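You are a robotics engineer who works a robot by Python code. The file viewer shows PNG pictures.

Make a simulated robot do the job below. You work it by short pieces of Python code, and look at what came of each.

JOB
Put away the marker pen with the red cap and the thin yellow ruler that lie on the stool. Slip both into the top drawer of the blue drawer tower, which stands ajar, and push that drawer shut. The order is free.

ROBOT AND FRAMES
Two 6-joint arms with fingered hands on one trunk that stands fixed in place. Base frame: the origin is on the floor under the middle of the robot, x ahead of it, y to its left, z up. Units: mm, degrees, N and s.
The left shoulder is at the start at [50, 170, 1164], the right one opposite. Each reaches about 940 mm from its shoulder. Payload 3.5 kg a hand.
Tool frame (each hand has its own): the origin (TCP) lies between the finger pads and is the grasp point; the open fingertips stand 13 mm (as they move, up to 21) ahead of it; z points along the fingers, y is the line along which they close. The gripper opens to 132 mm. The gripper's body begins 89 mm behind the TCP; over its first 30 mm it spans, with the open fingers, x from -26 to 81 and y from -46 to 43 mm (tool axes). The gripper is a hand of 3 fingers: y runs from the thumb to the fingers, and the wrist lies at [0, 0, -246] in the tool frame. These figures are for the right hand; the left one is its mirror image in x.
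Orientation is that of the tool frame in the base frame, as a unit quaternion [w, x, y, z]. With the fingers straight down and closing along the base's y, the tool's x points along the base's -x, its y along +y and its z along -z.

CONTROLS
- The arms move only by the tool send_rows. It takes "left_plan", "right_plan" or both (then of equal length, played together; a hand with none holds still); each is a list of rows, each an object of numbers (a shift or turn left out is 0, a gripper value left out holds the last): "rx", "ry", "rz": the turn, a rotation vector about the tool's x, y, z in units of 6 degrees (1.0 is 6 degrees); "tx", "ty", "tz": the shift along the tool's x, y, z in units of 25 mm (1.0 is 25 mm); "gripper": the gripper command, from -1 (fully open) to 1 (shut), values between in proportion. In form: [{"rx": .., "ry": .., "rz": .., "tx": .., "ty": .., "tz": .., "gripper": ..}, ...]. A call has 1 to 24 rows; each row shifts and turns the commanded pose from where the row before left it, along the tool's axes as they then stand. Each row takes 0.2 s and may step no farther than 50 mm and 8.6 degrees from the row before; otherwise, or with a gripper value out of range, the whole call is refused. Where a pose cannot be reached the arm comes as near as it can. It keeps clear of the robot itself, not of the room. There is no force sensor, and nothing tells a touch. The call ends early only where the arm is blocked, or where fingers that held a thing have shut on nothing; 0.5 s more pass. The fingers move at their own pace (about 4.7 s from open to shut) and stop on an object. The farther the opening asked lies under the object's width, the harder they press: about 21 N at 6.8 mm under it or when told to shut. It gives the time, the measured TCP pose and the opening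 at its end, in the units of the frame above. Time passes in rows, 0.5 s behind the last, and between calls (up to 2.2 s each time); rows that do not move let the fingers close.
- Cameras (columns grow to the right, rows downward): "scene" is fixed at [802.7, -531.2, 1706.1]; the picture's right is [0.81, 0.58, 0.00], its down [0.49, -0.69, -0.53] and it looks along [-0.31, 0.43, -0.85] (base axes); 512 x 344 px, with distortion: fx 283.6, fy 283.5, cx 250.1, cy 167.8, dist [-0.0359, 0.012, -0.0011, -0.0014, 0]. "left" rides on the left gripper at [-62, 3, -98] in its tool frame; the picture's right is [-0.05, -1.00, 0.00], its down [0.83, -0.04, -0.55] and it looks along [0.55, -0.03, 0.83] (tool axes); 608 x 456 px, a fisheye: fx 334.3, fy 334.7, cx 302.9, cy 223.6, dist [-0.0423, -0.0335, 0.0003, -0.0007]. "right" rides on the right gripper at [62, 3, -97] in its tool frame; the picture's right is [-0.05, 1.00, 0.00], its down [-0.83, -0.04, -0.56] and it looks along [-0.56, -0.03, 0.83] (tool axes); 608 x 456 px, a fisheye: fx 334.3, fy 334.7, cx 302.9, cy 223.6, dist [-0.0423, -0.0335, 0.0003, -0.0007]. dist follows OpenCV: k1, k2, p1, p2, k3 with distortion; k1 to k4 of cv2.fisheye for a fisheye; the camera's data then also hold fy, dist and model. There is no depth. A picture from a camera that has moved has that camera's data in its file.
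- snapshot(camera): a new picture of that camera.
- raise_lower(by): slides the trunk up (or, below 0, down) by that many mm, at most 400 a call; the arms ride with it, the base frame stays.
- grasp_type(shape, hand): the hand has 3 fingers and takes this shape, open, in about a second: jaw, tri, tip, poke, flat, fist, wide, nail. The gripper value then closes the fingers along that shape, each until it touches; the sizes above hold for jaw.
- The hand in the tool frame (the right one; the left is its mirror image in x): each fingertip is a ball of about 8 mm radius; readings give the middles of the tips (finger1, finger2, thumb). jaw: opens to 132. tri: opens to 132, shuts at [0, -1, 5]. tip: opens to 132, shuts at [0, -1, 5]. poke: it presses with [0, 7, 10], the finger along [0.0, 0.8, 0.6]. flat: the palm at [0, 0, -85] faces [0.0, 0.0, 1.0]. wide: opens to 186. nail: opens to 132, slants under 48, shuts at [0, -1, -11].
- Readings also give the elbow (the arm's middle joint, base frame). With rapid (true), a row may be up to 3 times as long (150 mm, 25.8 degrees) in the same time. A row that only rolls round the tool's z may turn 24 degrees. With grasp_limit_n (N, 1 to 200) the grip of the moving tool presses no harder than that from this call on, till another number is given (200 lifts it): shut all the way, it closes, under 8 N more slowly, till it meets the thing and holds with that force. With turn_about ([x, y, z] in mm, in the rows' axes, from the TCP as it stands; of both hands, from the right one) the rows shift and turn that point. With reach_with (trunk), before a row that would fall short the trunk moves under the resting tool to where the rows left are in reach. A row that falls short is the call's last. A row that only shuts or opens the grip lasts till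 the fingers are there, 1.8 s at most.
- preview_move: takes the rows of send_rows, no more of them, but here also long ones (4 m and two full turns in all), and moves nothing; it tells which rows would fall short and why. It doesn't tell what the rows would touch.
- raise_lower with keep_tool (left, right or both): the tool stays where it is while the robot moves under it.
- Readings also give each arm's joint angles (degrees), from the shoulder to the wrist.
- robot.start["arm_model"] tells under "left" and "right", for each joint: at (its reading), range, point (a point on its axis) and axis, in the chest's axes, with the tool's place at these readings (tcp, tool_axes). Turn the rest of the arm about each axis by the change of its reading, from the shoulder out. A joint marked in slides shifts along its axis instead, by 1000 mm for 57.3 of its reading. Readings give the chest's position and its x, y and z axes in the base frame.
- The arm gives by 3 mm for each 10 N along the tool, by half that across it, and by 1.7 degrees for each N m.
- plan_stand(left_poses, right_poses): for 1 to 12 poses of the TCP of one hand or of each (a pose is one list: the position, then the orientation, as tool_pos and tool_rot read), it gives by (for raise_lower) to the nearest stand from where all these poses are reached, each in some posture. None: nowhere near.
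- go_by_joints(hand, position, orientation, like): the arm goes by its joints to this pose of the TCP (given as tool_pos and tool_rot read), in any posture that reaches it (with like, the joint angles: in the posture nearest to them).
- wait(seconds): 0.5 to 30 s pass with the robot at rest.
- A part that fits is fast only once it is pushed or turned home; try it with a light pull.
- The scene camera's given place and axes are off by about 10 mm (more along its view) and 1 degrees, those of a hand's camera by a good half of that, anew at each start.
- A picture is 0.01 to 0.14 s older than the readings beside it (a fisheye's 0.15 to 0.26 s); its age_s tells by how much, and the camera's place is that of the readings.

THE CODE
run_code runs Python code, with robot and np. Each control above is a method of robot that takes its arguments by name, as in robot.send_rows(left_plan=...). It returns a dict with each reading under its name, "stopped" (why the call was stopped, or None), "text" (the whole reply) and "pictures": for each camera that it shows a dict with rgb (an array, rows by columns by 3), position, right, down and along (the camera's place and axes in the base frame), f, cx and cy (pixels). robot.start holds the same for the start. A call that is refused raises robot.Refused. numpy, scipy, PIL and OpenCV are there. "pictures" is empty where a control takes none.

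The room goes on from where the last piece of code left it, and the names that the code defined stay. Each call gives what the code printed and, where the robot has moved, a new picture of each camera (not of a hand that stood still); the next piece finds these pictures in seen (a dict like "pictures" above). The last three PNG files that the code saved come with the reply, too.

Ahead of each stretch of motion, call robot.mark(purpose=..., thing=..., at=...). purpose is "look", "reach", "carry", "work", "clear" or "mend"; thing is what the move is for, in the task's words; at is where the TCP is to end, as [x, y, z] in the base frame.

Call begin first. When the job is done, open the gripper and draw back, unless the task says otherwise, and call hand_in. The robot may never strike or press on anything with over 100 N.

Request:
begin()

```text
The code runs in /workdir/runs/start0.
time: 0.0
left_tool_pos: [604.1, 266.3, 1157.3]
left_tool_rot: [-0.001, 0.001, 1.0, 0.0]
left_width: 132.0
left_shape: jaw
left_fingertips: [[-12.2, 74.0, 4.9], [12.3, 74.1, 5.8], [-0.6, -75.1, 4.2]]
left_joint angles: [9.8, 113.2, 0.0, 10.9, 0.0, -113.2, 80.2]
left_elbow: [514.4, 250.3, 1364.3]
right_tool_pos: [549.3, -146.5, 1118.2]
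right_tool_rot: [-0.001, 0.0, 1.0, 0.0]
right_width: 131.8
right_shape: jaw
right_fingertips: [[12.1, 74.3, 5.5], [-12.2, 73.7, 4.7], [-0.6, -75.9, 4.0]]
right_joint angles: [-2.7, 112.0, 0.0, 6.7, 0.0, -112.0, -87.3]
right_elbow: [455.8, -151.3, 1327.4]
trunk travel left (down, up): [-649.0, 61.0]
chest position: [1.6, 0.1, 1163.8]
chest axes: [[1.0, -0.0002, -0.001], [0.0002, 1.0, -0.0002], [0.001, 0.0002, 1.0]]
at 0 s; pictures: scene, right, left
```

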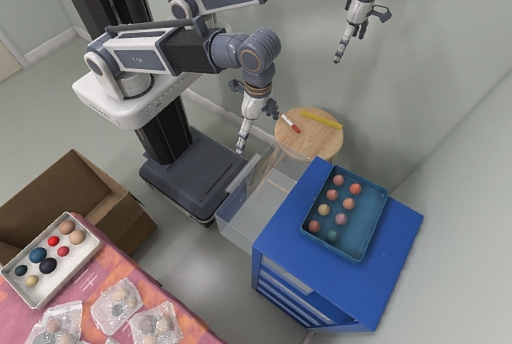

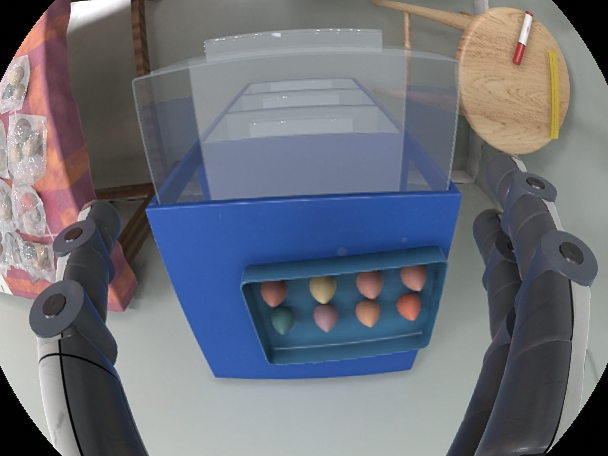

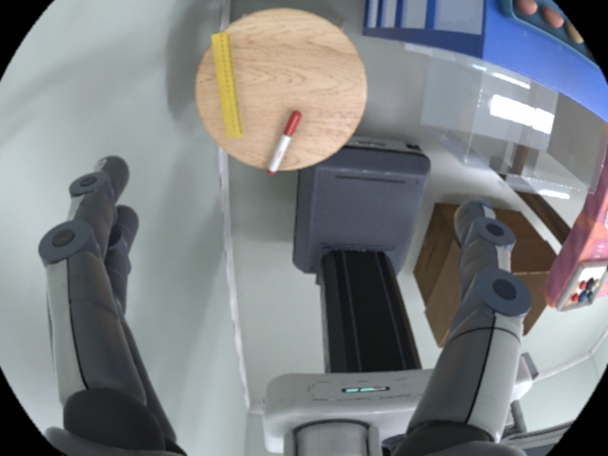

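```python
from PIL import Image
import cv2
S=robot.start
print(S.keys())
for k,p in S['pictures'].items():
    print(k,{a:b for a,b in p.items() if a!='rgb'})
    im=Image.fromarray(p['rgb']); im=im.resize((im.width*2,im.height*2),Image.LANCZOS) if k!='scene' else im.resize((im.width*3,im.height*3),Image.LANCZOS); im.save(k+'.png')
print(S['arm_model'])
```

```text
dict_keys(['stopped', 'text', 'time', 'left_tool_pos', 'left_tool_rot', 'left_width', 'left_shape', 'left_fingertips', 'left_joint angles', 'left_elbow', 'right_tool_pos', 'right_tool_rot', 'right_width', 'right_shape', 'right_fingertips', 'right_joint angles', 'right_elbow', 'trunk travel left (down, up)', 'chest position', 'chest axes', 'pictures', 'arm_model'])
scene {'position': array([ 802.7, -531.2, 1706.1]), 'right': array([0.8142, 0.5806, 0.    ]), 'down': array([ 0.4938, -0.6924, -0.526 ]), 'along': array([-0.3054,  0.4283, -0.8505]), 'f': 283.6, 'cx': 250.1, 'cy': 167.8, 'fy': 283.5, 'dist': array([-0.0359,  0.012 , -0.0011, -0.0014,  0.    ]), 'model': 'radial', 'age_s': 0.103}
right {'position': array([ 486.7, -141.5, 1217.8]), 'right': array([ 5.270e-02,  9.986e-01, -2.000e-04]), 'down': array([ 0.8307, -0.0438,  0.555 ]), 'along': array([ 0.5543, -0.0294, -0.8319]), 'f': 334.3, 'cx': 302.9, 'cy': 223.6, 'fy': 334.7, 'dist': array([-0.0423, -0.0335,  0.0003, -0.0007]), 'model': 'fisheye', 'age_s': 0.209}
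left {'position': array([ 665.6,  270.5, 1254.8]), 'right': array([ 0.0516, -0.9987,  0.0011]), 'down': array([-0.8298, -0.0422,  0.5565]), 'along': array([-0.5557, -0.0296, -0.8309]), 'f': 334.3, 'cx': 302.9, 'cy': 223.6, 'fy': 334.7, 'dist': array([-0.0423, -0.0335,  0.0003, -0.0007]), 'model': 'fisheye', 'age_s': 0.188}
{'left': {'at': [9.81, 113.21, 0.0, 10.92, 0.0, -113.21, 80.18], 'range': [[-107.0, 107.0], [38.0, 138.0], [0.0, 0.0], [0.0, 16.0], [-164.0, 164.0], [-115.0, 115.0], [-172.0, 172.0]], 'point': [[49.0, 169.8, -129.2], [48.9, 169.8, 0.8], [320.4, 216.8, 119.3], [511.1, 249.8, 202.6], [511.1, 249.8, 202.6], [601.6, 265.4, 242.1], [601.7, 265.4, 177.1]], 'axis': [[-0.001, -0.0002, 1.0], [0.1704, -0.9854, 0.0], [0.0, 0.0, 0.0], [0.9052, 0.1566, 0.3951], [-0.9052, -0.1566, -0.3951], [0.1704, -0.9854, 0.0], [-0.001, -0.0002, 1.0]], 'slides': [False, False, False, True, False, False, False], 'tcp': [601.8, 265.5, -4.3], 'tool_axes': [[-1.0, 0.0002, -0.001], [0.0002, 1.0, 0.0002], [0.001, 0.0002, -1.0]]}, 'right': {'at': [-2.74, 112.02, 0.0, 6.69, 0.0, -112.02, -87.26], 'range': [[-107.0, 107.0], [38.0, 138.0], [0.0, 0.0], [0.0, 16.0], [-164.0, 164.0], [-115.0, 115.0], [-172.0, 172.0]], 'point': [[49.0, -170.2, -129.2], [48.9, -170.2, 0.8], [326.6, -156.9, 113.5], [453.2, -150.9, 164.9], [453.2, -150.9, 164.9], [545.7, -146.5, 202.5], [545.8, -146.4, 137.5]], 'axis': [[0.001, 0.0002, -1.0], [0.0477, -0.9989, -0.0001], [0.0, 0.0, 0.0], [0.9256, 0.0442, 0.3758], [0.9256, 0.0442, 0.3758], [0.0477, -0.9989, -0.0001], [0.0009, 0.0001, -1.0]], 'slides': [False, False, False, True, False, False, False], 'tcp': [546.0, -146.4, -43.8], 'tool_axes': [[-1.0, 0.0002, -0.0009], [0.0002, 1.0, 0.0001], [0.0009, 0.0001, -1.0]]}}
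at 0 s; pictures: scene.png, right.png, left.png
```

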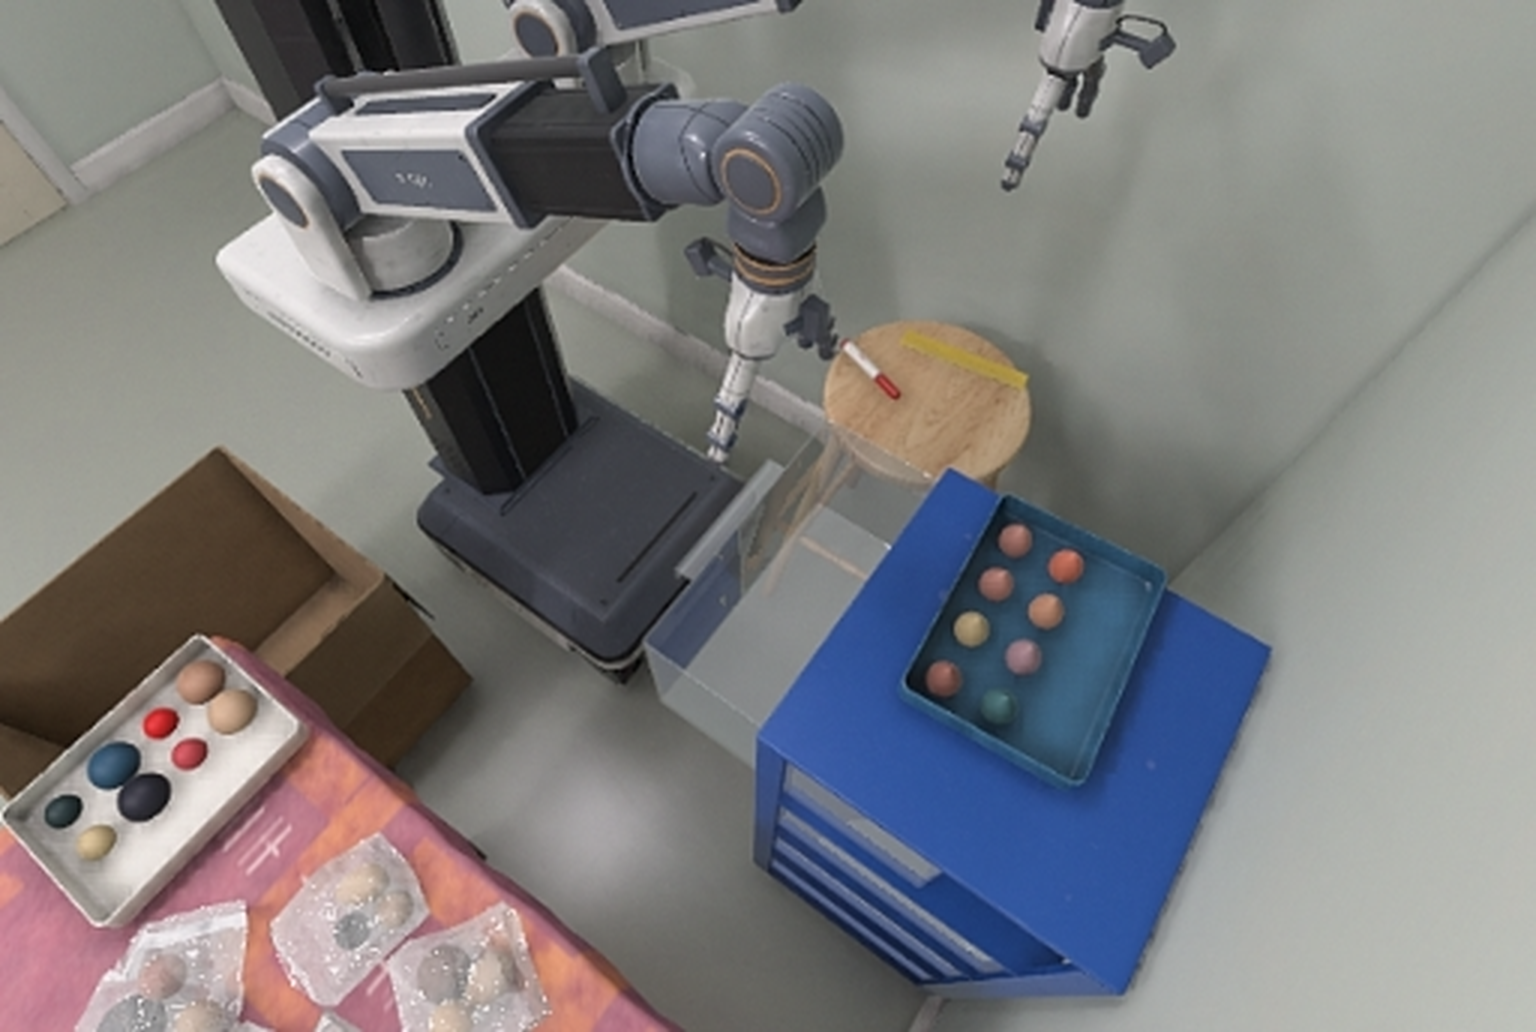

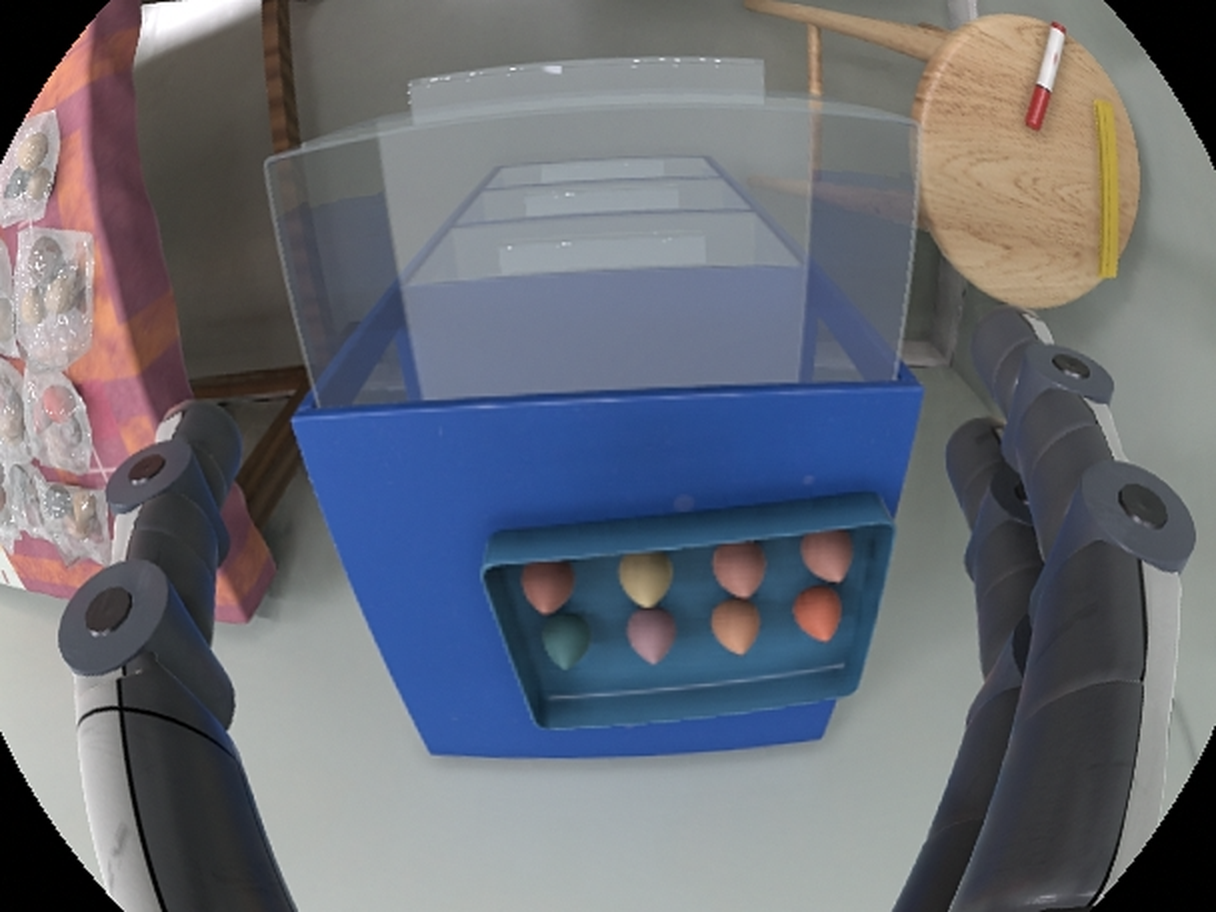

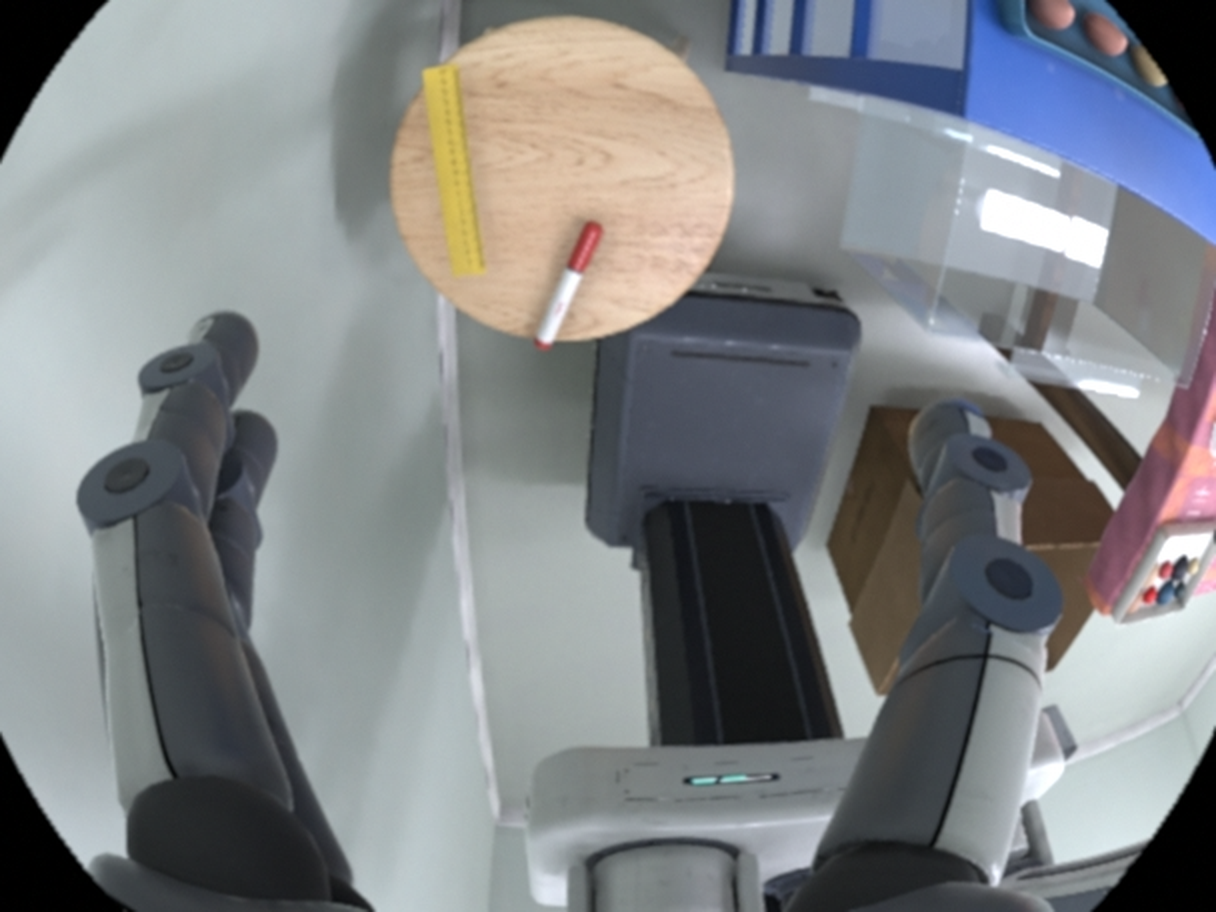

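```python
from PIL import ImageDraw
from scipy.spatial.transform import Rotation as Rot
def Kof(p): return np.array([[p['f'],0,p['cx']],[0,p['fy'],p['cy']],[0,0,1.]])
def ray(p,u,v):
    pt=np.array([[[u,v]]],float)
    if p['model']=='fisheye': n=cv2.fisheye.undistortPoints(pt,Kof(p),np.array(p['dist'],float))
    else: n=cv2.undistortPoints(pt,Kof(p),np.array(p['dist'],float))
    x,y=n.ravel(); d=x*p['right']+y*p['down']+p['along']
    return np.array(p['position'],float),d/np.linalg.norm(d)
def proj(p,P):
    P=np.atleast_2d(np.array(P,float))-p['position']
    c=np.stack([P@p['right'],P@p['down'],P@p['along']],1)[:,None,:]
    if p['model']=='fisheye': o,_=cv2.fisheye.projectPoints(c,np.zeros(3),np.zeros(3),Kof(p),np.array(p['dist'],float))
    else: o,_=cv2.projectPoints(c,np.zeros(3),np.zeros(3),Kof(p),np.array(p['dist'],float))
    return o.reshape(-1,2)
def tri(obs):
    A=np.zeros((3,3));b=np.zeros(3);rs=[]
    for p,u,v in obs:
        o,d=ray(p,u,v);M=np.eye(3)-np.outer(d,d);A+=M;b+=M@o;rs.append((o,M))
    X=np.linalg.solve(A,b)
    return X.round(1),[round(float(np.linalg.norm(M@(X-o))),1) for o,M in rs]
def onz(p,u,v,z):
    o,d=ray(p,u,v);return (o+d*(z-o[2])/d[2]).round(1)
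def crop(p,box,s,name,step=20,pts=None):
    x0,y0,x1,y1=box
    im=Image.fromarray(p['rgb']).crop(box).resize(((x1-x0)*s,(y1-y0)*s),Image.BICUBIC)
    d=ImageDraw.Draw(im)
    for x in range((x0//step+1)*step,x1,step):
        X=(x-x0+.5)*s; d.line([X,0,X,8],fill='white'); d.text((X+2,8),str(x),fill='red')
    for y in range((y0//step+1)*step,y1,step):
        Y=(y-y0+.5)*s; d.line([0,Y,8,Y],fill='white'); d.text((10,Y-5),str(y),fill='red')
    if pts is not None:
        for u,v in pts:
            X=(u-x0+.5)*s;Y=(v-y0+.5)*s; d.line([X-4,Y,X+4,Y],fill='lime'); d.line([X,Y-4,X,Y+4],fill='lime')
    im.save(name)
P0=S['pictures']
crop(P0['left'],(180,0,380,190),6,'a.png')
crop(P0['right'],(440,0,590,170),6,'b.png')
crop(P0['scene'],(200,90,360,270),6,'c.png')
```

```text
at 0 s; pictures: a.png, b.png, c.png
```

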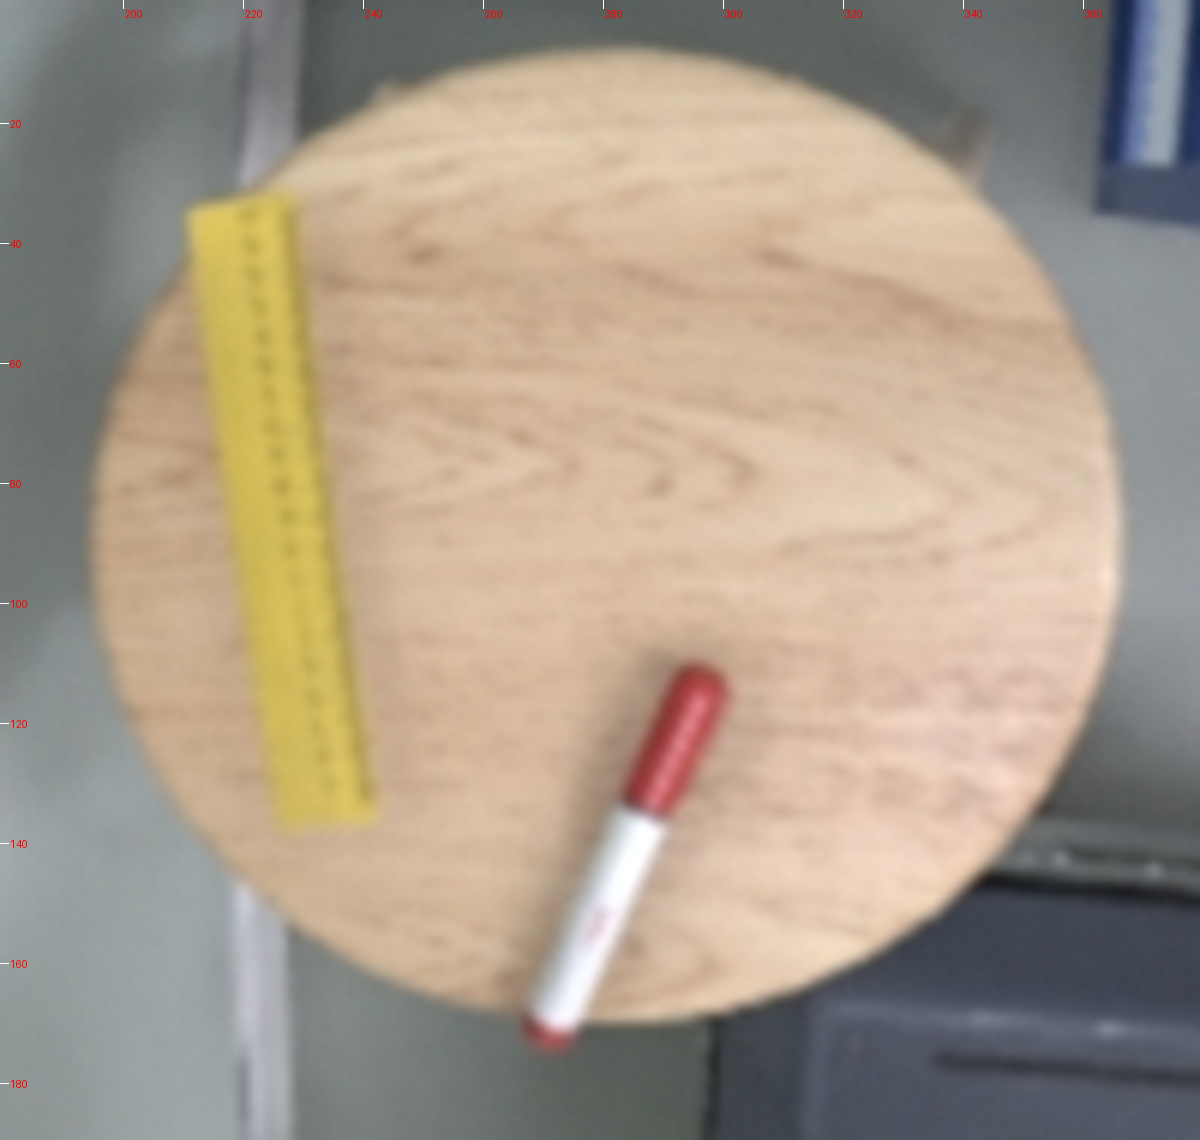

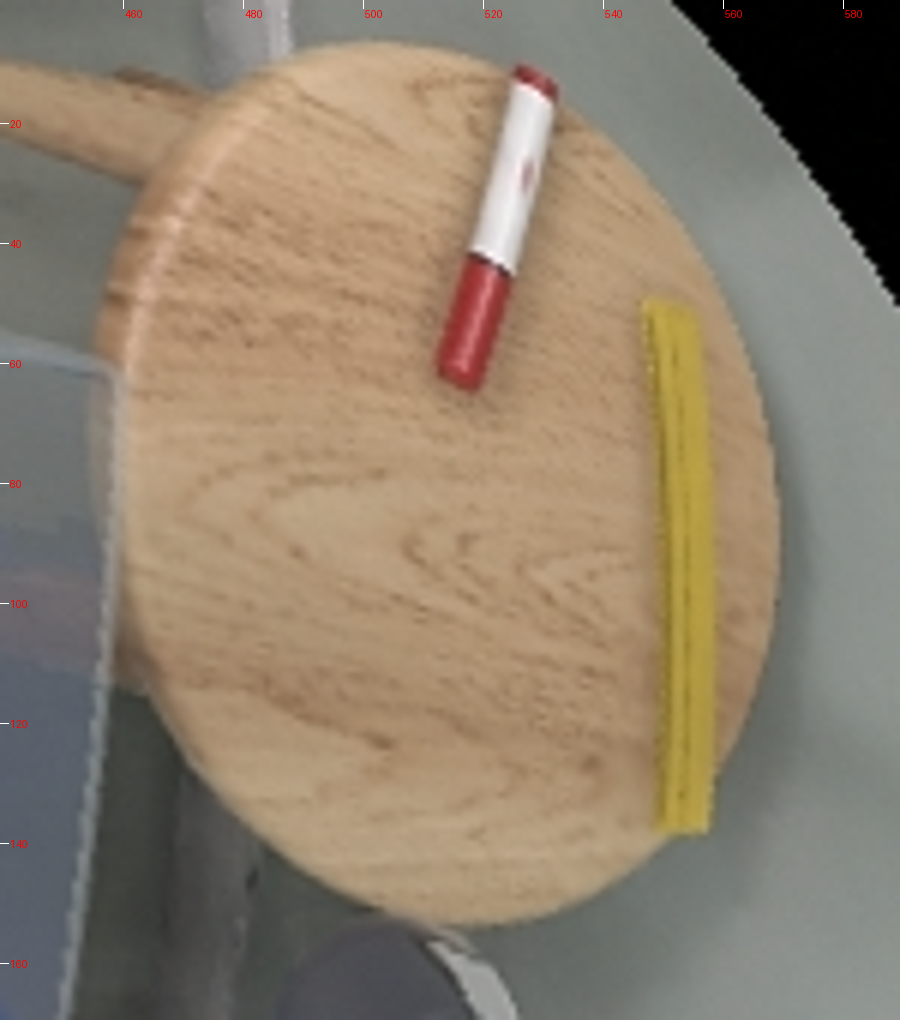

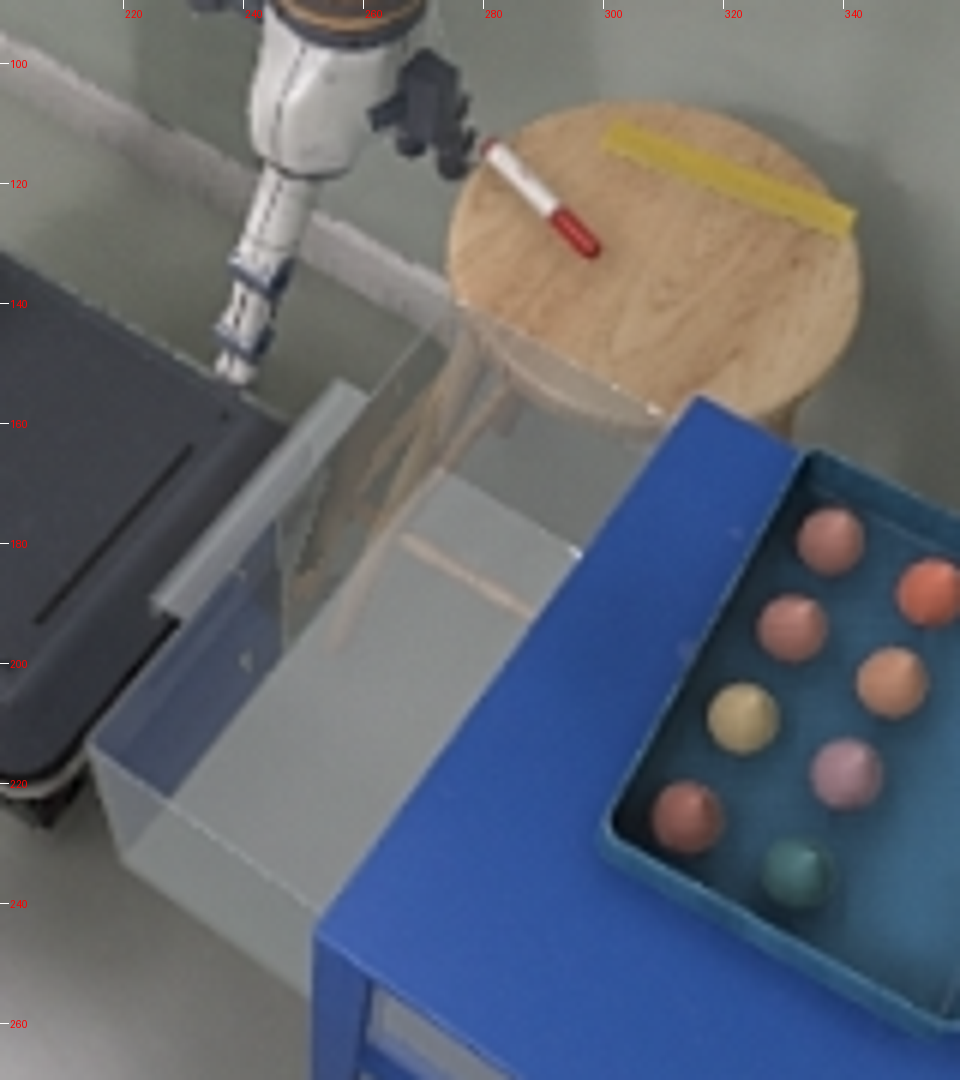

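```python
L,R,C=P0['left'],P0['right'],P0['scene']
la=lambda x,y:(L,180+x/6-.5,y/6-.5)
rb=lambda x,y:(R,440+x/6-.5,y/6-.5)
cc=lambda x,y:(C,200+x/6-.5,90+y/6-.5)
l2=lambda x,y:(L,x/2-.5,y/2-.5)
r2=lambda x,y:(R,x/2-.5,y/2-.5)
c3=lambda x,y:(C,x/3-.5,y/3-.5)
pts={'cap end':[la(705,668),rb(459,385),cc(595,254)],
'cap seam':[la(647,810),rb(492,264),cc(555,211)],
'pen end':[la(547,1048),rb(538,72),cc(486,144)],
'rul near L':[la(281,832),rb(696,312),cc(616,122)],
'rul near R':[la(378,822),rb(645,298),cc(603,148)],
'rul far L':[la(188,208),rb(710,832),cc(858,210)],
'rul far R':[la(293,193),rb(657,832),cc(846,237)],
'knot':[la(422,255),rb(592,765)],
'knot2':[la(772,256),rb(385,742)],
'knot3':[la(660,487),rb(465,545)],
'tower FL':[r2(922,387),cc(699,394),l2(966,118)],
'tower FR':[r2(293,420),cc(316,928)],
'tower BR':[r2(431,755),c3(1124,993)],
'tower BL':[r2(822,739),c3(1272,649)],
'drawer FR top':[r2(265,161),cc(88,742)],
'drawer FL top':[r2(919,123),cc(455,303),l2(930,325)],
'drawer FL bot':[cc(441,468),l2(842,248)],
'handle R':[r2(408,81),cc(153,600)],
'handle L':[r2(764,60),cc(341,378)],
}
for k,o in pts.items(): print(k,tri(o), tri(o[:2]) if len(o)>2 else '')
crop(R,(120,10,480,230),4,'a.png')
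crop(L,(400,20,608,240),5,'b.png')
```

```text
cap end (array([509.2, 271.6, 670.5]), [5.9, 8.7, 10.9]) (array([510.7, 272.8, 654.1]), [0.3, 0.3])
cap seam (array([462.3, 287.7, 671. ]), [6.5, 9.9, 12.6]) (array([462.5, 288.9, 652.8]), [0.5, 0.5])
pen end (array([378.3, 318.7, 667.4]), [6.0, 8.9, 12.2]) (array([376.8, 319.6, 651.7]), [0.6, 0.6])
rul near L (array([450.1, 405.4, 662.6]), [5.9, 9.0, 12.1]) (array([449.7, 408.3, 646.1]), [0.8, 0.8])
rul near R (array([454.5, 373.8, 663.3]), [5.5, 9.1, 11.6]) (array([453.4, 375.9, 646.7]), [1.0, 1.0])
rul far L (array([655. , 428.1, 673.1]), [4.9, 9.7, 10.7]) (array([659.1, 433.7, 653.8]), [0.6, 0.6])
rul far R (array([658.5, 396.6, 673.1]), [4.0, 10.5, 11.0]) (array([662.4, 401.2, 653.2]), [0.0, 0.0])
knot (array([641.1, 362.3, 648. ]), [0.5, 0.5]) 
knot2 (array([643.5, 258.8, 645.9]), [1.3, 1.3]) 
knot3 (array([567.8, 288.5, 643.3]), [1.4, 1.4]) 
tower FL (array([669.6,  50.5, 887. ]), [8.5, 6.3, 3.5]) (array([667.9,  41.5, 899.8]), [5.7, 5.7])
tower FR (array([ 666.6, -335.7,  906.7]), [3.3, 3.3]) 
tower BR (array([1041. , -338.4,  906.5]), [2.3, 2.3]) 
tower BL (array([1046.5,   38.8,  900.8]), [2.4, 2.4]) 
drawer FR top (array([ 513.7, -321.2,  895.2]), [3.4, 3.4]) 
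drawer FL top (array([513.2,  37.6, 865.9]), [5.6, 7.9, 5.2]) (array([513.2,  25.6, 887. ]), [4.5, 4.5])
drawer FL bot (array([513.8,  43.5, 679.6]), [1.1, 1.1]) 
handle R (array([ 488.3, -236.4,  890.7]), [3.9, 3.9]) 
handle L (array([489. , -62.6, 893.5]), [5.3, 5.3])
at 0 s; pictures: a.png, b.png
```

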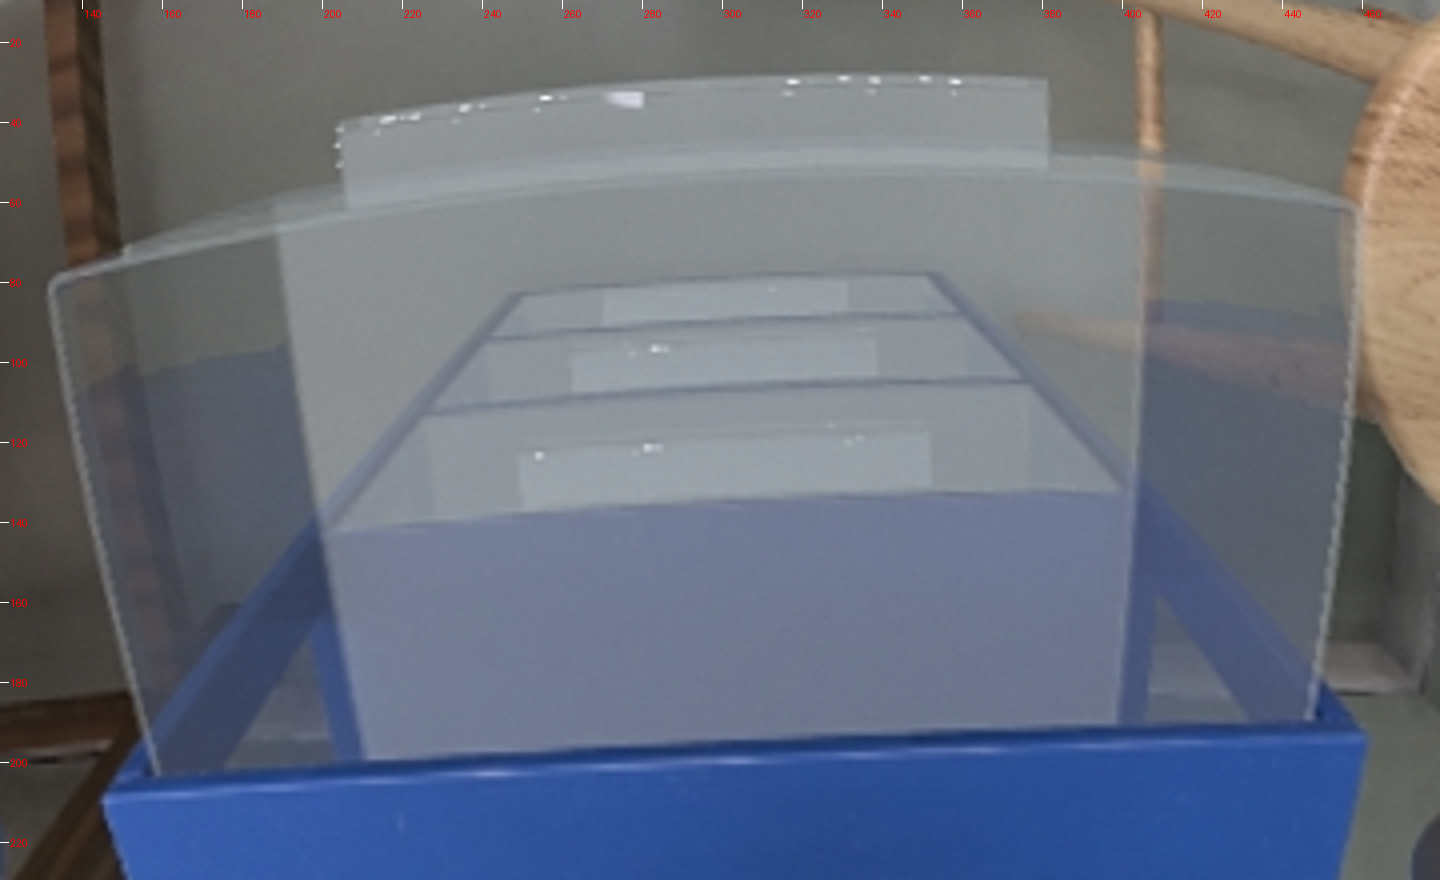

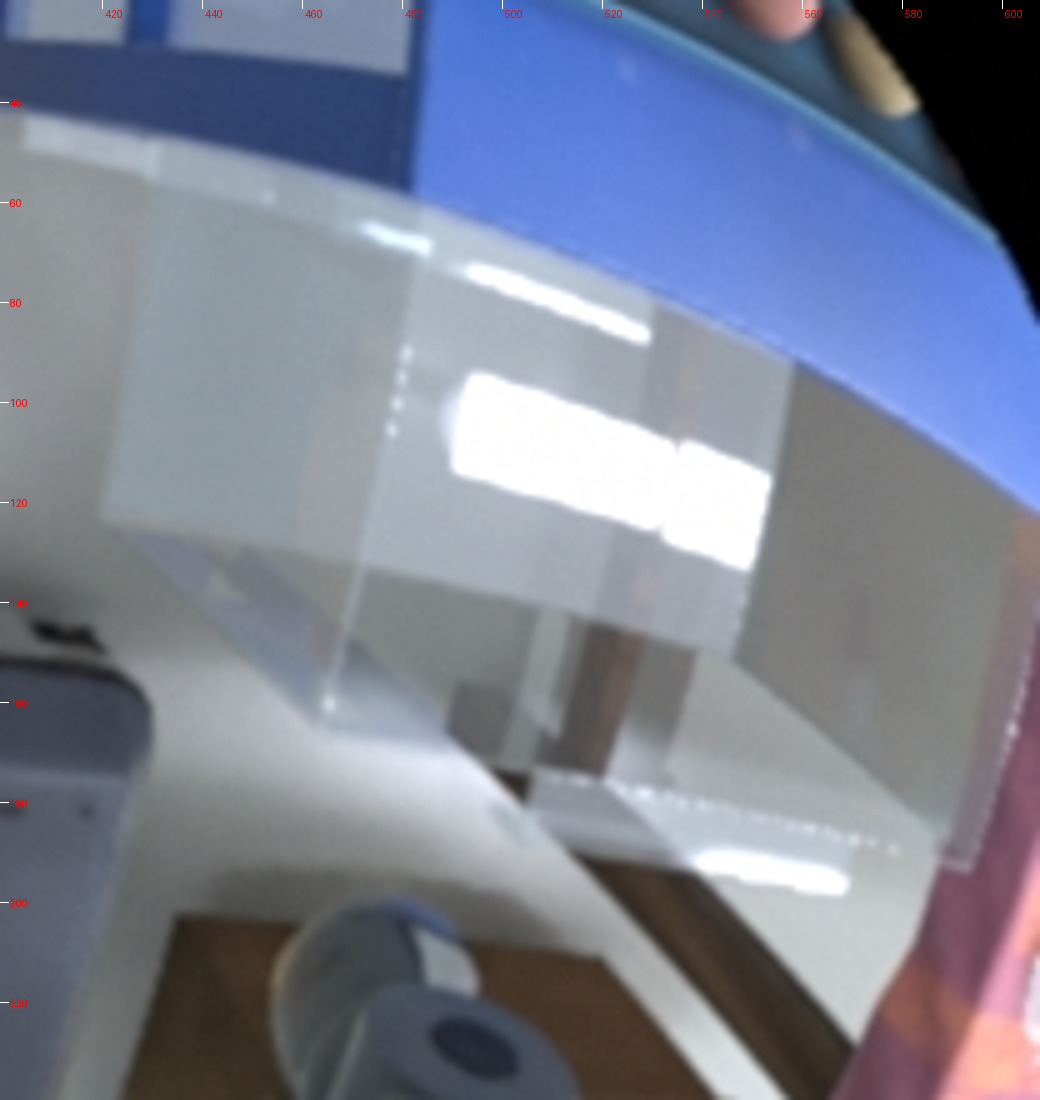

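```python
from scipy.optimize import least_squares
for k in P0: P0[k]['cam']=k
ra=lambda x,y:(R,120+x/4-.5,10+y/4-.5)
lb=lambda x,y:(L,400+x/5-.5,20+y/5-.5)
pts['tower FL']=[ra(1365,735),cc(699,394),lb(414,193)]
pts['tower FR']=[ra(104,799),cc(316,928)]
pts['drawer FR top']=[ra(50,280),cc(88,742),lb(968,871)]
pts['drawer FL top']=[ra(1360,206),cc(455,303),lb(320,722)]
pts['drawer FL bot']=[cc(441,468),lb(102,519),ra(1144,148)]
pts['drawer FR bot']=[cc(122,860),lb(733,655),ra(273,198)]
pts['handle R']=[ra(338,122),cc(153,600),lb(848,892)]
pts['handle L']=[ra(1048,80),cc(341,378)]
pts['spot1']=[r2(809,480),lb(627,68),cc(736,533)]
pts['spot2']=[r2(684,503),lb(798,135),cc(686,651)]
def corr(p,o):
    q=dict(p);M=np.stack([p['right'],p['down'],p['along']],1)
    M2=M@Rot.from_rotvec(np.radians(o[3:])).as_matrix()
    q['position']=p['position']+M@o[:3];q['right'],q['down'],q['along']=M2.T
    return q
cams=['scene','left','right']
def BA(pts,planes,extra=None):
    names=list(pts);X0=np.concatenate([np.zeros(18)]+[tri(pts[n])[0] for n in names])
    def res(x):
        O={c:x[6*i:6*i+6] for i,c in enumerate(cams)};X={n:x[18+3*i:21+3*i] for i,n in enumerate(names)}
        r=[O['scene']/[7,7,12,.7,.7,.7],O['left']/[3.5,3.5,5,.4,.4,.4],O['right']/[3.5,3.5,5,.4,.4,.4]]
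        for n in names:
            for p,u,v in pts[n]: r.append((proj(corr(p,O[p['cam']]),X[n])[0]-[u,v])/.6)
        for g in planes:
            z=np.array([X[n][2] for n in g]); r.append((z-z.mean())/1.)
        if extra: r.append(extra(O,X))
        return np.concatenate(r)
    s=least_squares(res,X0,loss='soft_l1');x=s.x
    sd=np.sqrt(np.diag(np.linalg.inv(s.jac.T@s.jac)))
    O={c:x[6*i:6*i+6] for i,c in enumerate(cams)};X={n:x[18+3*i:21+3*i] for i,n in enumerate(names)}
    print('cost',s.cost,len(s.fun))
    for c in cams: print(c,O[c].round(2))
    for i,n in enumerate(names): print(n,X[n].round(1),sd[18+3*i:21+3*i].round(1),[float(np.linalg.norm(proj(corr(p,O[p['cam']]),X[n])[0]-[u,v]).round(1)) for p,u,v in pts[n]])
    return O,X
planes=[['knot','knot2','knot3'],['rul near L','rul near R','rul far L','rul far R'],['tower FL','tower FR','tower BL','tower BR','spot1','spot2'],['drawer FR top','drawer FL top'],['drawer FR bot','drawer FL bot'],['handle R','handle L']]
O,X=BA(pts,planes)
Lc=corr(L,O['left'])
for uv in [(229,160),(233,270),(249,405)]: print('wall foot',onz(Lc,*uv,0))
```

```text
cost 17.47633683390988 155
scene [-1.96 -1.54 -7.89 -0.96  0.12  0.2 ]
left [ 1.48  0.87 -8.23  0.14  0.28 -0.37]
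right [ 1.77 -2.07 12.73  0.21  0.37  0.59]
cap end [515.9 269.9 660.8] [4.7 4.9 8.8] [0.3, 0.2, 0.6]
cap seam [468.4 285.5 661.2] [4.8 5.1 8.8] [0.2, 0.1, 0.6]
pen end [384.7 315.1 662.1] [5.3 5.5 9. ] [0.2, 0.3, 0.2]
rul near L [455.8 404.  654.7] [5.2 6.3 9.1] [0.2, 0.2, 0.2]
rul near R [459.7 372.  654.7] [5.1 5.9 9.1] [0.1, 0.1, 0.4]
rul far L [663.3 433.7 654.8] [5.3 6.6 9.2] [0.2, 0.1, 0.3]
rul far R [666.6 401.  654.8] [5.3 6.2 9.2] [0.1, 0.1, 0.5]
knot [645.3 361.8 649.4] [5.1 5.7 9. ] [0.1, 0.2]
knot2 [647.5 257.6 649.3] [4.9 4.7 8.9] [0.1, 0.1]
knot3 [572.1 286.4 649.2] [4.8 5.  8.9] [0.3, 0.5]
tower FL [675.8  45.1 880.8] [4.  3.3 5.9] [0.3, 0.3, 0.2]
tower FR [ 673.3 -341.   881.2] [4.6 5.5 5.9] [0.1, 0.1]
tower BR [1060.8 -344.2  880.8] [7.7 6.2 6. ] [0.3, 0.1]
tower BL [1064.    42.8  880.9] [7.3 4.6 6. ] [0.2, 0.4]
drawer FR top [ 514.4 -326.5  865.5] [4.5 5.5 6.3] [0.4, 0.3, 1.1]
drawer FL top [518.   32.6 864.7] [4.  3.3 6.2] [0.5, 0.6, 0.8]
drawer FL bot [516.7  32.6 662.9] [4.4 3.8 8.4] [1.2, 0.2, 0.2]
handle R [ 489.2 -237.5  862. ] [4.4 4.6 6.7] [0.4, 0.3, 1.3]
handle L [490.2 -56.4 862. ] [4.1 3.5 6.8] [0.1, 0.5]
drawer FR bot [ 515.1 -325.4  663.1] [4.9 5.9 8.4] [0.3, 0.5, 0.1]
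spot1 [738.4 -23.9 881.5] [4.2 3.4 5.9] [0.3, 0.2, 0.2]
spot2 [ 750.1 -103.4  881.3] [4.4 3.6 5.9] [0.5, 0.5, 0.2]
wall foot [128.2 541.6   0. ]
wall foot [-475.9  558.     0. ]
wall foot [-2128.5   579.8    -0. ]
at 0 s; pictures: none, as the robot has not moved
```

```python
def Rq(q): return Rot.from_quat([q[1],q[2],q[3],q[0]])
def qR(r): q=r.as_quat(); return [float(q[3]),float(q[0]),float(q[1]),float(q[2])]
def pose(st,h): return np.array(st[h+'_tool_pos'],float),Rq(st[h+'_tool_rot'])
def down(yaw,tilt=0): return Rot.from_euler('y',-tilt,degrees=True)*Rot.from_euler('z',yaw,degrees=True)*Rq([0,0,1,0])
def ballpts(p,c,r=8):
    d=c-p['position'];d/=np.linalg.norm(d);a=np.cross(d,[1,0,0.1]);a/=np.linalg.norm(a);b=np.cross(d,a)
    return proj(p,[c+r*(np.cos(t)*a+np.sin(t)*b) for t in np.linspace(0,6.28,16)])
for h,n in (('left','a.png'),('right','b.png')):
    t,r=pose(S,h);p=P0[h]
    pp=np.concatenate([ballpts(p,t+r.apply(f)) for f in S[h+'_fingertips']])
    crop(p,(40,130,580,290),3,n,pts=pp)
print(robot.plan_stand(left_poses=[[561,402,640]+qR(down(8)),[585,-90,670]+qR(down(-90)),[585,-90,930]+qR(down(-90))],right_poses=[[450,292,645]+qR(down(-19)),[620,-230,670]+qR(down(-90,8)),[590,-230,930]+qR(down(-90))]))
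```

```text
{'stopped': None, 'text': 'by: None', 'by': None, 'pictures': {}}
at 0 s; pictures: scene, a.png, b.png
```

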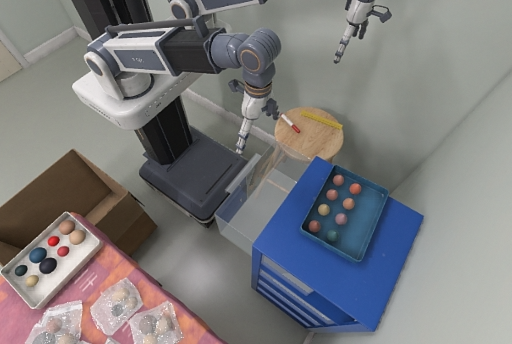

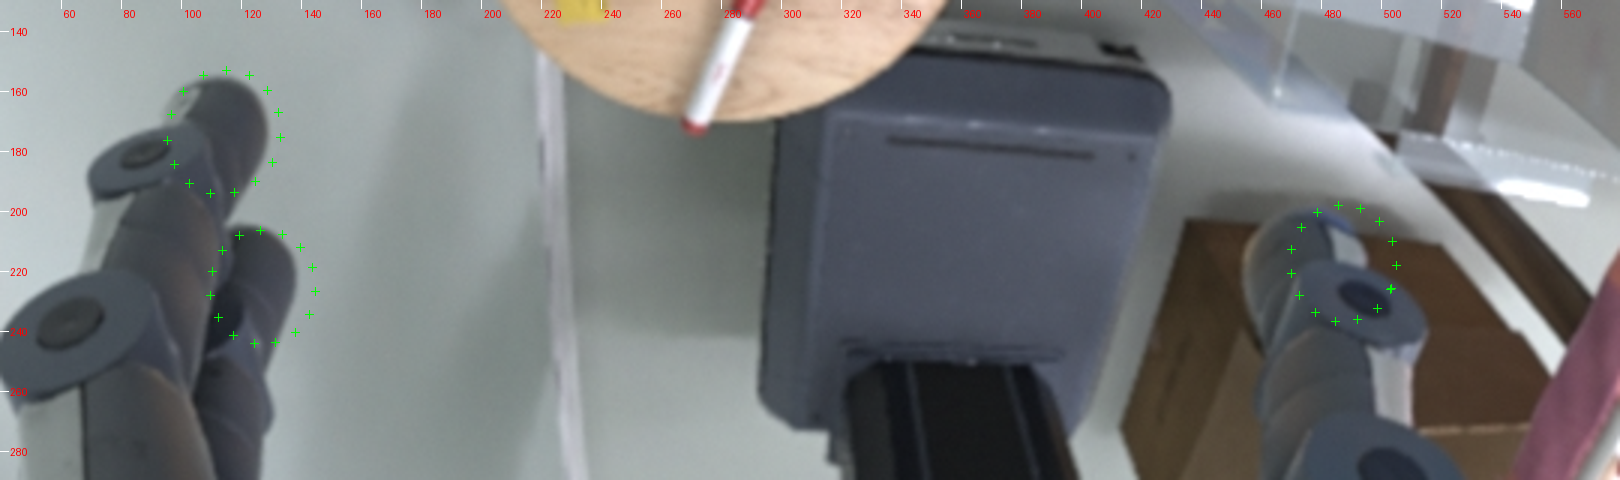

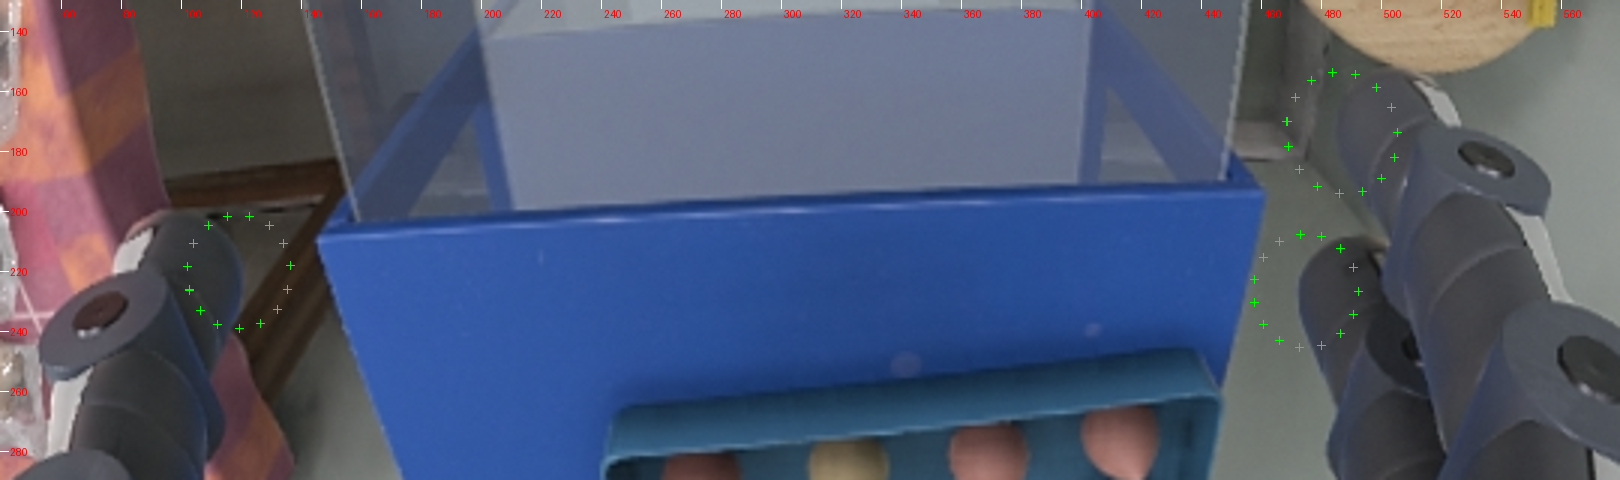

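```python
fo=lambda x,y:(40+x/3-.5,130+y/3-.5)
tipobs=[]
for h,ob in (('left',[(213,135),(246,283),(1305,267)]),('right',[(1392,125),(1352,290),(181,268)])):
    t,r=pose(S,h)
    for f,o in zip(S[h+'_fingertips'],ob): tipobs.append((P0[h],t+r.apply(f),fo(*o)))
def extra(O,X): return np.concatenate([(proj(corr(p,O[p['cam']]),P)[0]-uv)/3. for p,P,uv in tipobs])
O,X=BA(pts,planes,extra)
def ik(h,P,r,dz=0):
    w=np.array(P)+r.apply([0,0,-246])-np.array([50,170 if h=='left' else -170,1164+dz])
    return np.degrees(np.arctan2(w[1],w[0])).round(1),(90+np.degrees(np.arctan2(w[2],np.hypot(w[0],w[1])))).round(1),np.linalg.norm(w).round()
def path_rows(p0,r0,poses,g=None):
    rows=[]
    for i,(p,r) in enumerate(poses):
        d=r0.inv().apply(np.array(p,float)-p0)/25; a=np.degrees((r0.inv()*r).as_rotvec())/6
        row=dict(tx=float(d[0]),ty=float(d[1]),tz=float(d[2]),rx=float(a[0]),ry=float(a[1]),rz=float(a[2]))
        if g is not None: row['gripper']=float(g)
        rows.append(row);p0,r0=np.array(p,float),r
    return rows
for h,P,r in [('left',[561,402,660],down(8)),('left',[585,-90,680],down(-90)),('left',[585,-90,930],down(-90)),('right',[450,292,660],down(-19)),('right',[450,292,930],down(-19)),('right',[620,-230,680],down(-90,8)),('right',[590,-230,930],down(-90))]:
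    print(h,P,r.apply([0,0,1]).round(2),ik(h,P,r))
    print(robot.preview_move(**{h+'_plan':path_rows(*pose(S,h),[(P,r)])})['text'])
    print(robot.plan_stand(**{h+'_poses':[P+qR(r)]})['text'])
```

```text
cost 20.124025243973136 167
scene [ 0.68 -1.22 -8.29 -1.13 -0.06 -0.04]
left [ 3.21  0.44 -5.1   0.21  0.69 -0.49]
right [ 0.09 -0.22 14.23  0.2   0.35  0.26]
cap end [516.3 264.5 661.3] [2.5 2.2 4.8] [0.3, 0.2, 0.6]
cap seam [469.  279.8 661.7] [2.6 2.4 4.9] [0.2, 0.1, 0.6]
pen end [385.6 308.7 662.5] [3.  2.6 5. ] [0.1, 0.2, 0.2]
rul near L [456.  397.4 655.1] [3.  3.1 5.2] [0.1, 0.2, 0.1]
rul near R [460.  365.6 655.1] [2.9 2.8 5.2] [0.0, 0.1, 0.4]
rul far L [662.1 428.  655.2] [3.  3.3 5.2] [0.2, 0.1, 0.3]
rul far R [665.5 395.6 655.2] [2.9 3.  5.2] [0.1, 0.1, 0.5]
knot [644.6 356.5 649.9] [2.8 2.7 5. ] [0.1, 0.2]
knot2 [647.3 252.9 649.8] [2.6 2.2 4.9] [0.1, 0.1]
knot3 [572.2 281.2 649.7] [2.6 2.3 4.9] [0.3, 0.5]
tower FL [676.5  42.5 880.9] [1.5 1.5 2.2] [0.4, 0.3, 0.4]
tower FR [ 676.4 -343.1  881.6] [2.4 2.6 2.4] [0.1, 0.2]
tower BR [1063.3 -344.3  881.3] [4.9 3.1 2.4] [0.1, 0.1]
tower BL [1064.    41.9  881.1] [4.2 3.  2.5] [0.2, 0.4]
drawer FR top [ 517.5 -329.6  865.7] [2.  2.8 2.9] [0.4, 0.4, 1.1]
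drawer FL top [519.4  29.3 864.7] [1.6 1.3 2.5] [0.5, 0.7, 0.8]
drawer FL bot [518.2  28.3 663.7] [2.1 1.8 4.4] [1.2, 0.1, 0.2]
handle R [ 491.9 -240.5  862.2] [1.8 2.2 3.8] [0.4, 0.3, 1.4]
handle L [492.1 -59.6 862.1] [1.5 1.5 4. ] [0.1, 0.3]
drawer FR bot [ 518.3 -329.   664. ] [2.5 3.3 4.6] [0.3, 0.7, 0.2]
spot1 [739.3 -26.  881.7] [1.8 1.5 2.2] [0.4, 0.4, 0.2]
spot2 [ 751.5 -105.3  881.7] [2.1 1.6 2.3] [0.5, 0.7, 0.3]
left [561, 402, 660] [ 0.  0. -1.] (np.float64(24.4), np.float64(65.3), np.float64(618.0))
every row is in reach
left fingertips at the last pose, as now bent (base frame): [[562.0, 476.0, 656.0], [538.0, 473.0, 656.0], [571.0, 327.0, 657.0]]
by: -200.0
left [585, -90, 680] [ 0.  0. -1.] (np.float64(-25.9), np.float64(68.2), np.float64(641.0))
every row is in reach
left fingertips at the last pose, as now bent (base frame): [[660.0, -102.0, 676.0], [659.0, -78.0, 676.0], [511.0, -91.0, 677.0]]
by: -100.0
left [585, -90, 930] [ 0.  0. -1.] (np.float64(-25.9), np.float64(91.2), np.float64(595.0))
left hand would fall short: row 1 (row 1: the arm would meet the other arm; short by 52.0 mm and 11.0 degrees; no clear posture reaches the last pose from here; it does with the tool turned by [-11.0, 11.0, 0.0] degrees about the base axes; with reach_with the robot looks for a place from which the rows are in reach)
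left fingertips at the last pose, as now bent (base frame): [[659.0, -103.0, 926.0], [659.0, -79.0, 926.0], [510.0, -91.0, 927.0]]
by: None
right [450, 292, 660] [ 0.  0. -1.] (np.float64(49.1), np.float64(67.1), np.float64(663.0))
every row is in reach
right fingertips at the last pose, as now bent (base frame): [[461.0, 366.0, 656.0], [484.0, 358.0, 656.0], [424.0, 221.0, 656.0]]
by: -200.0
right [450, 292, 930] [ 0.  0. -1.] (np.float64(49.1), np.float64(91.1), np.float64(611.0))
every row is in reach
right fingertips at the last pose, as now bent (base frame): [[461.0, 366.0, 926.0], [484.0, 358.0, 926.0], [424.0, 221.0, 926.0]]
by: 0.0
right [620, -230, 680] [ 0.14  0.   -0.99] (np.float64(-6.4), np.float64(66.0), np.float64(590.0))
every row is in reach
right fingertips at the last pose, as now bent (base frame): [[693.0, -218.0, 686.0], [693.0, -242.0, 686.0], [545.0, -230.0, 666.0]]
by: -100.0
right [590, -230, 930] [ 0.  0. -1.] (np.float64(-6.3), np.float64(91.3), np.float64(543.0))
every row is in reach
right fingertips at the last pose, as now bent (base frame): [[662.0, -218.0, 926.0], [662.0, -242.0, 926.0], [513.0, -230.0, 927.0]]
by: 0.0
at 0 s; pictures: scene
```

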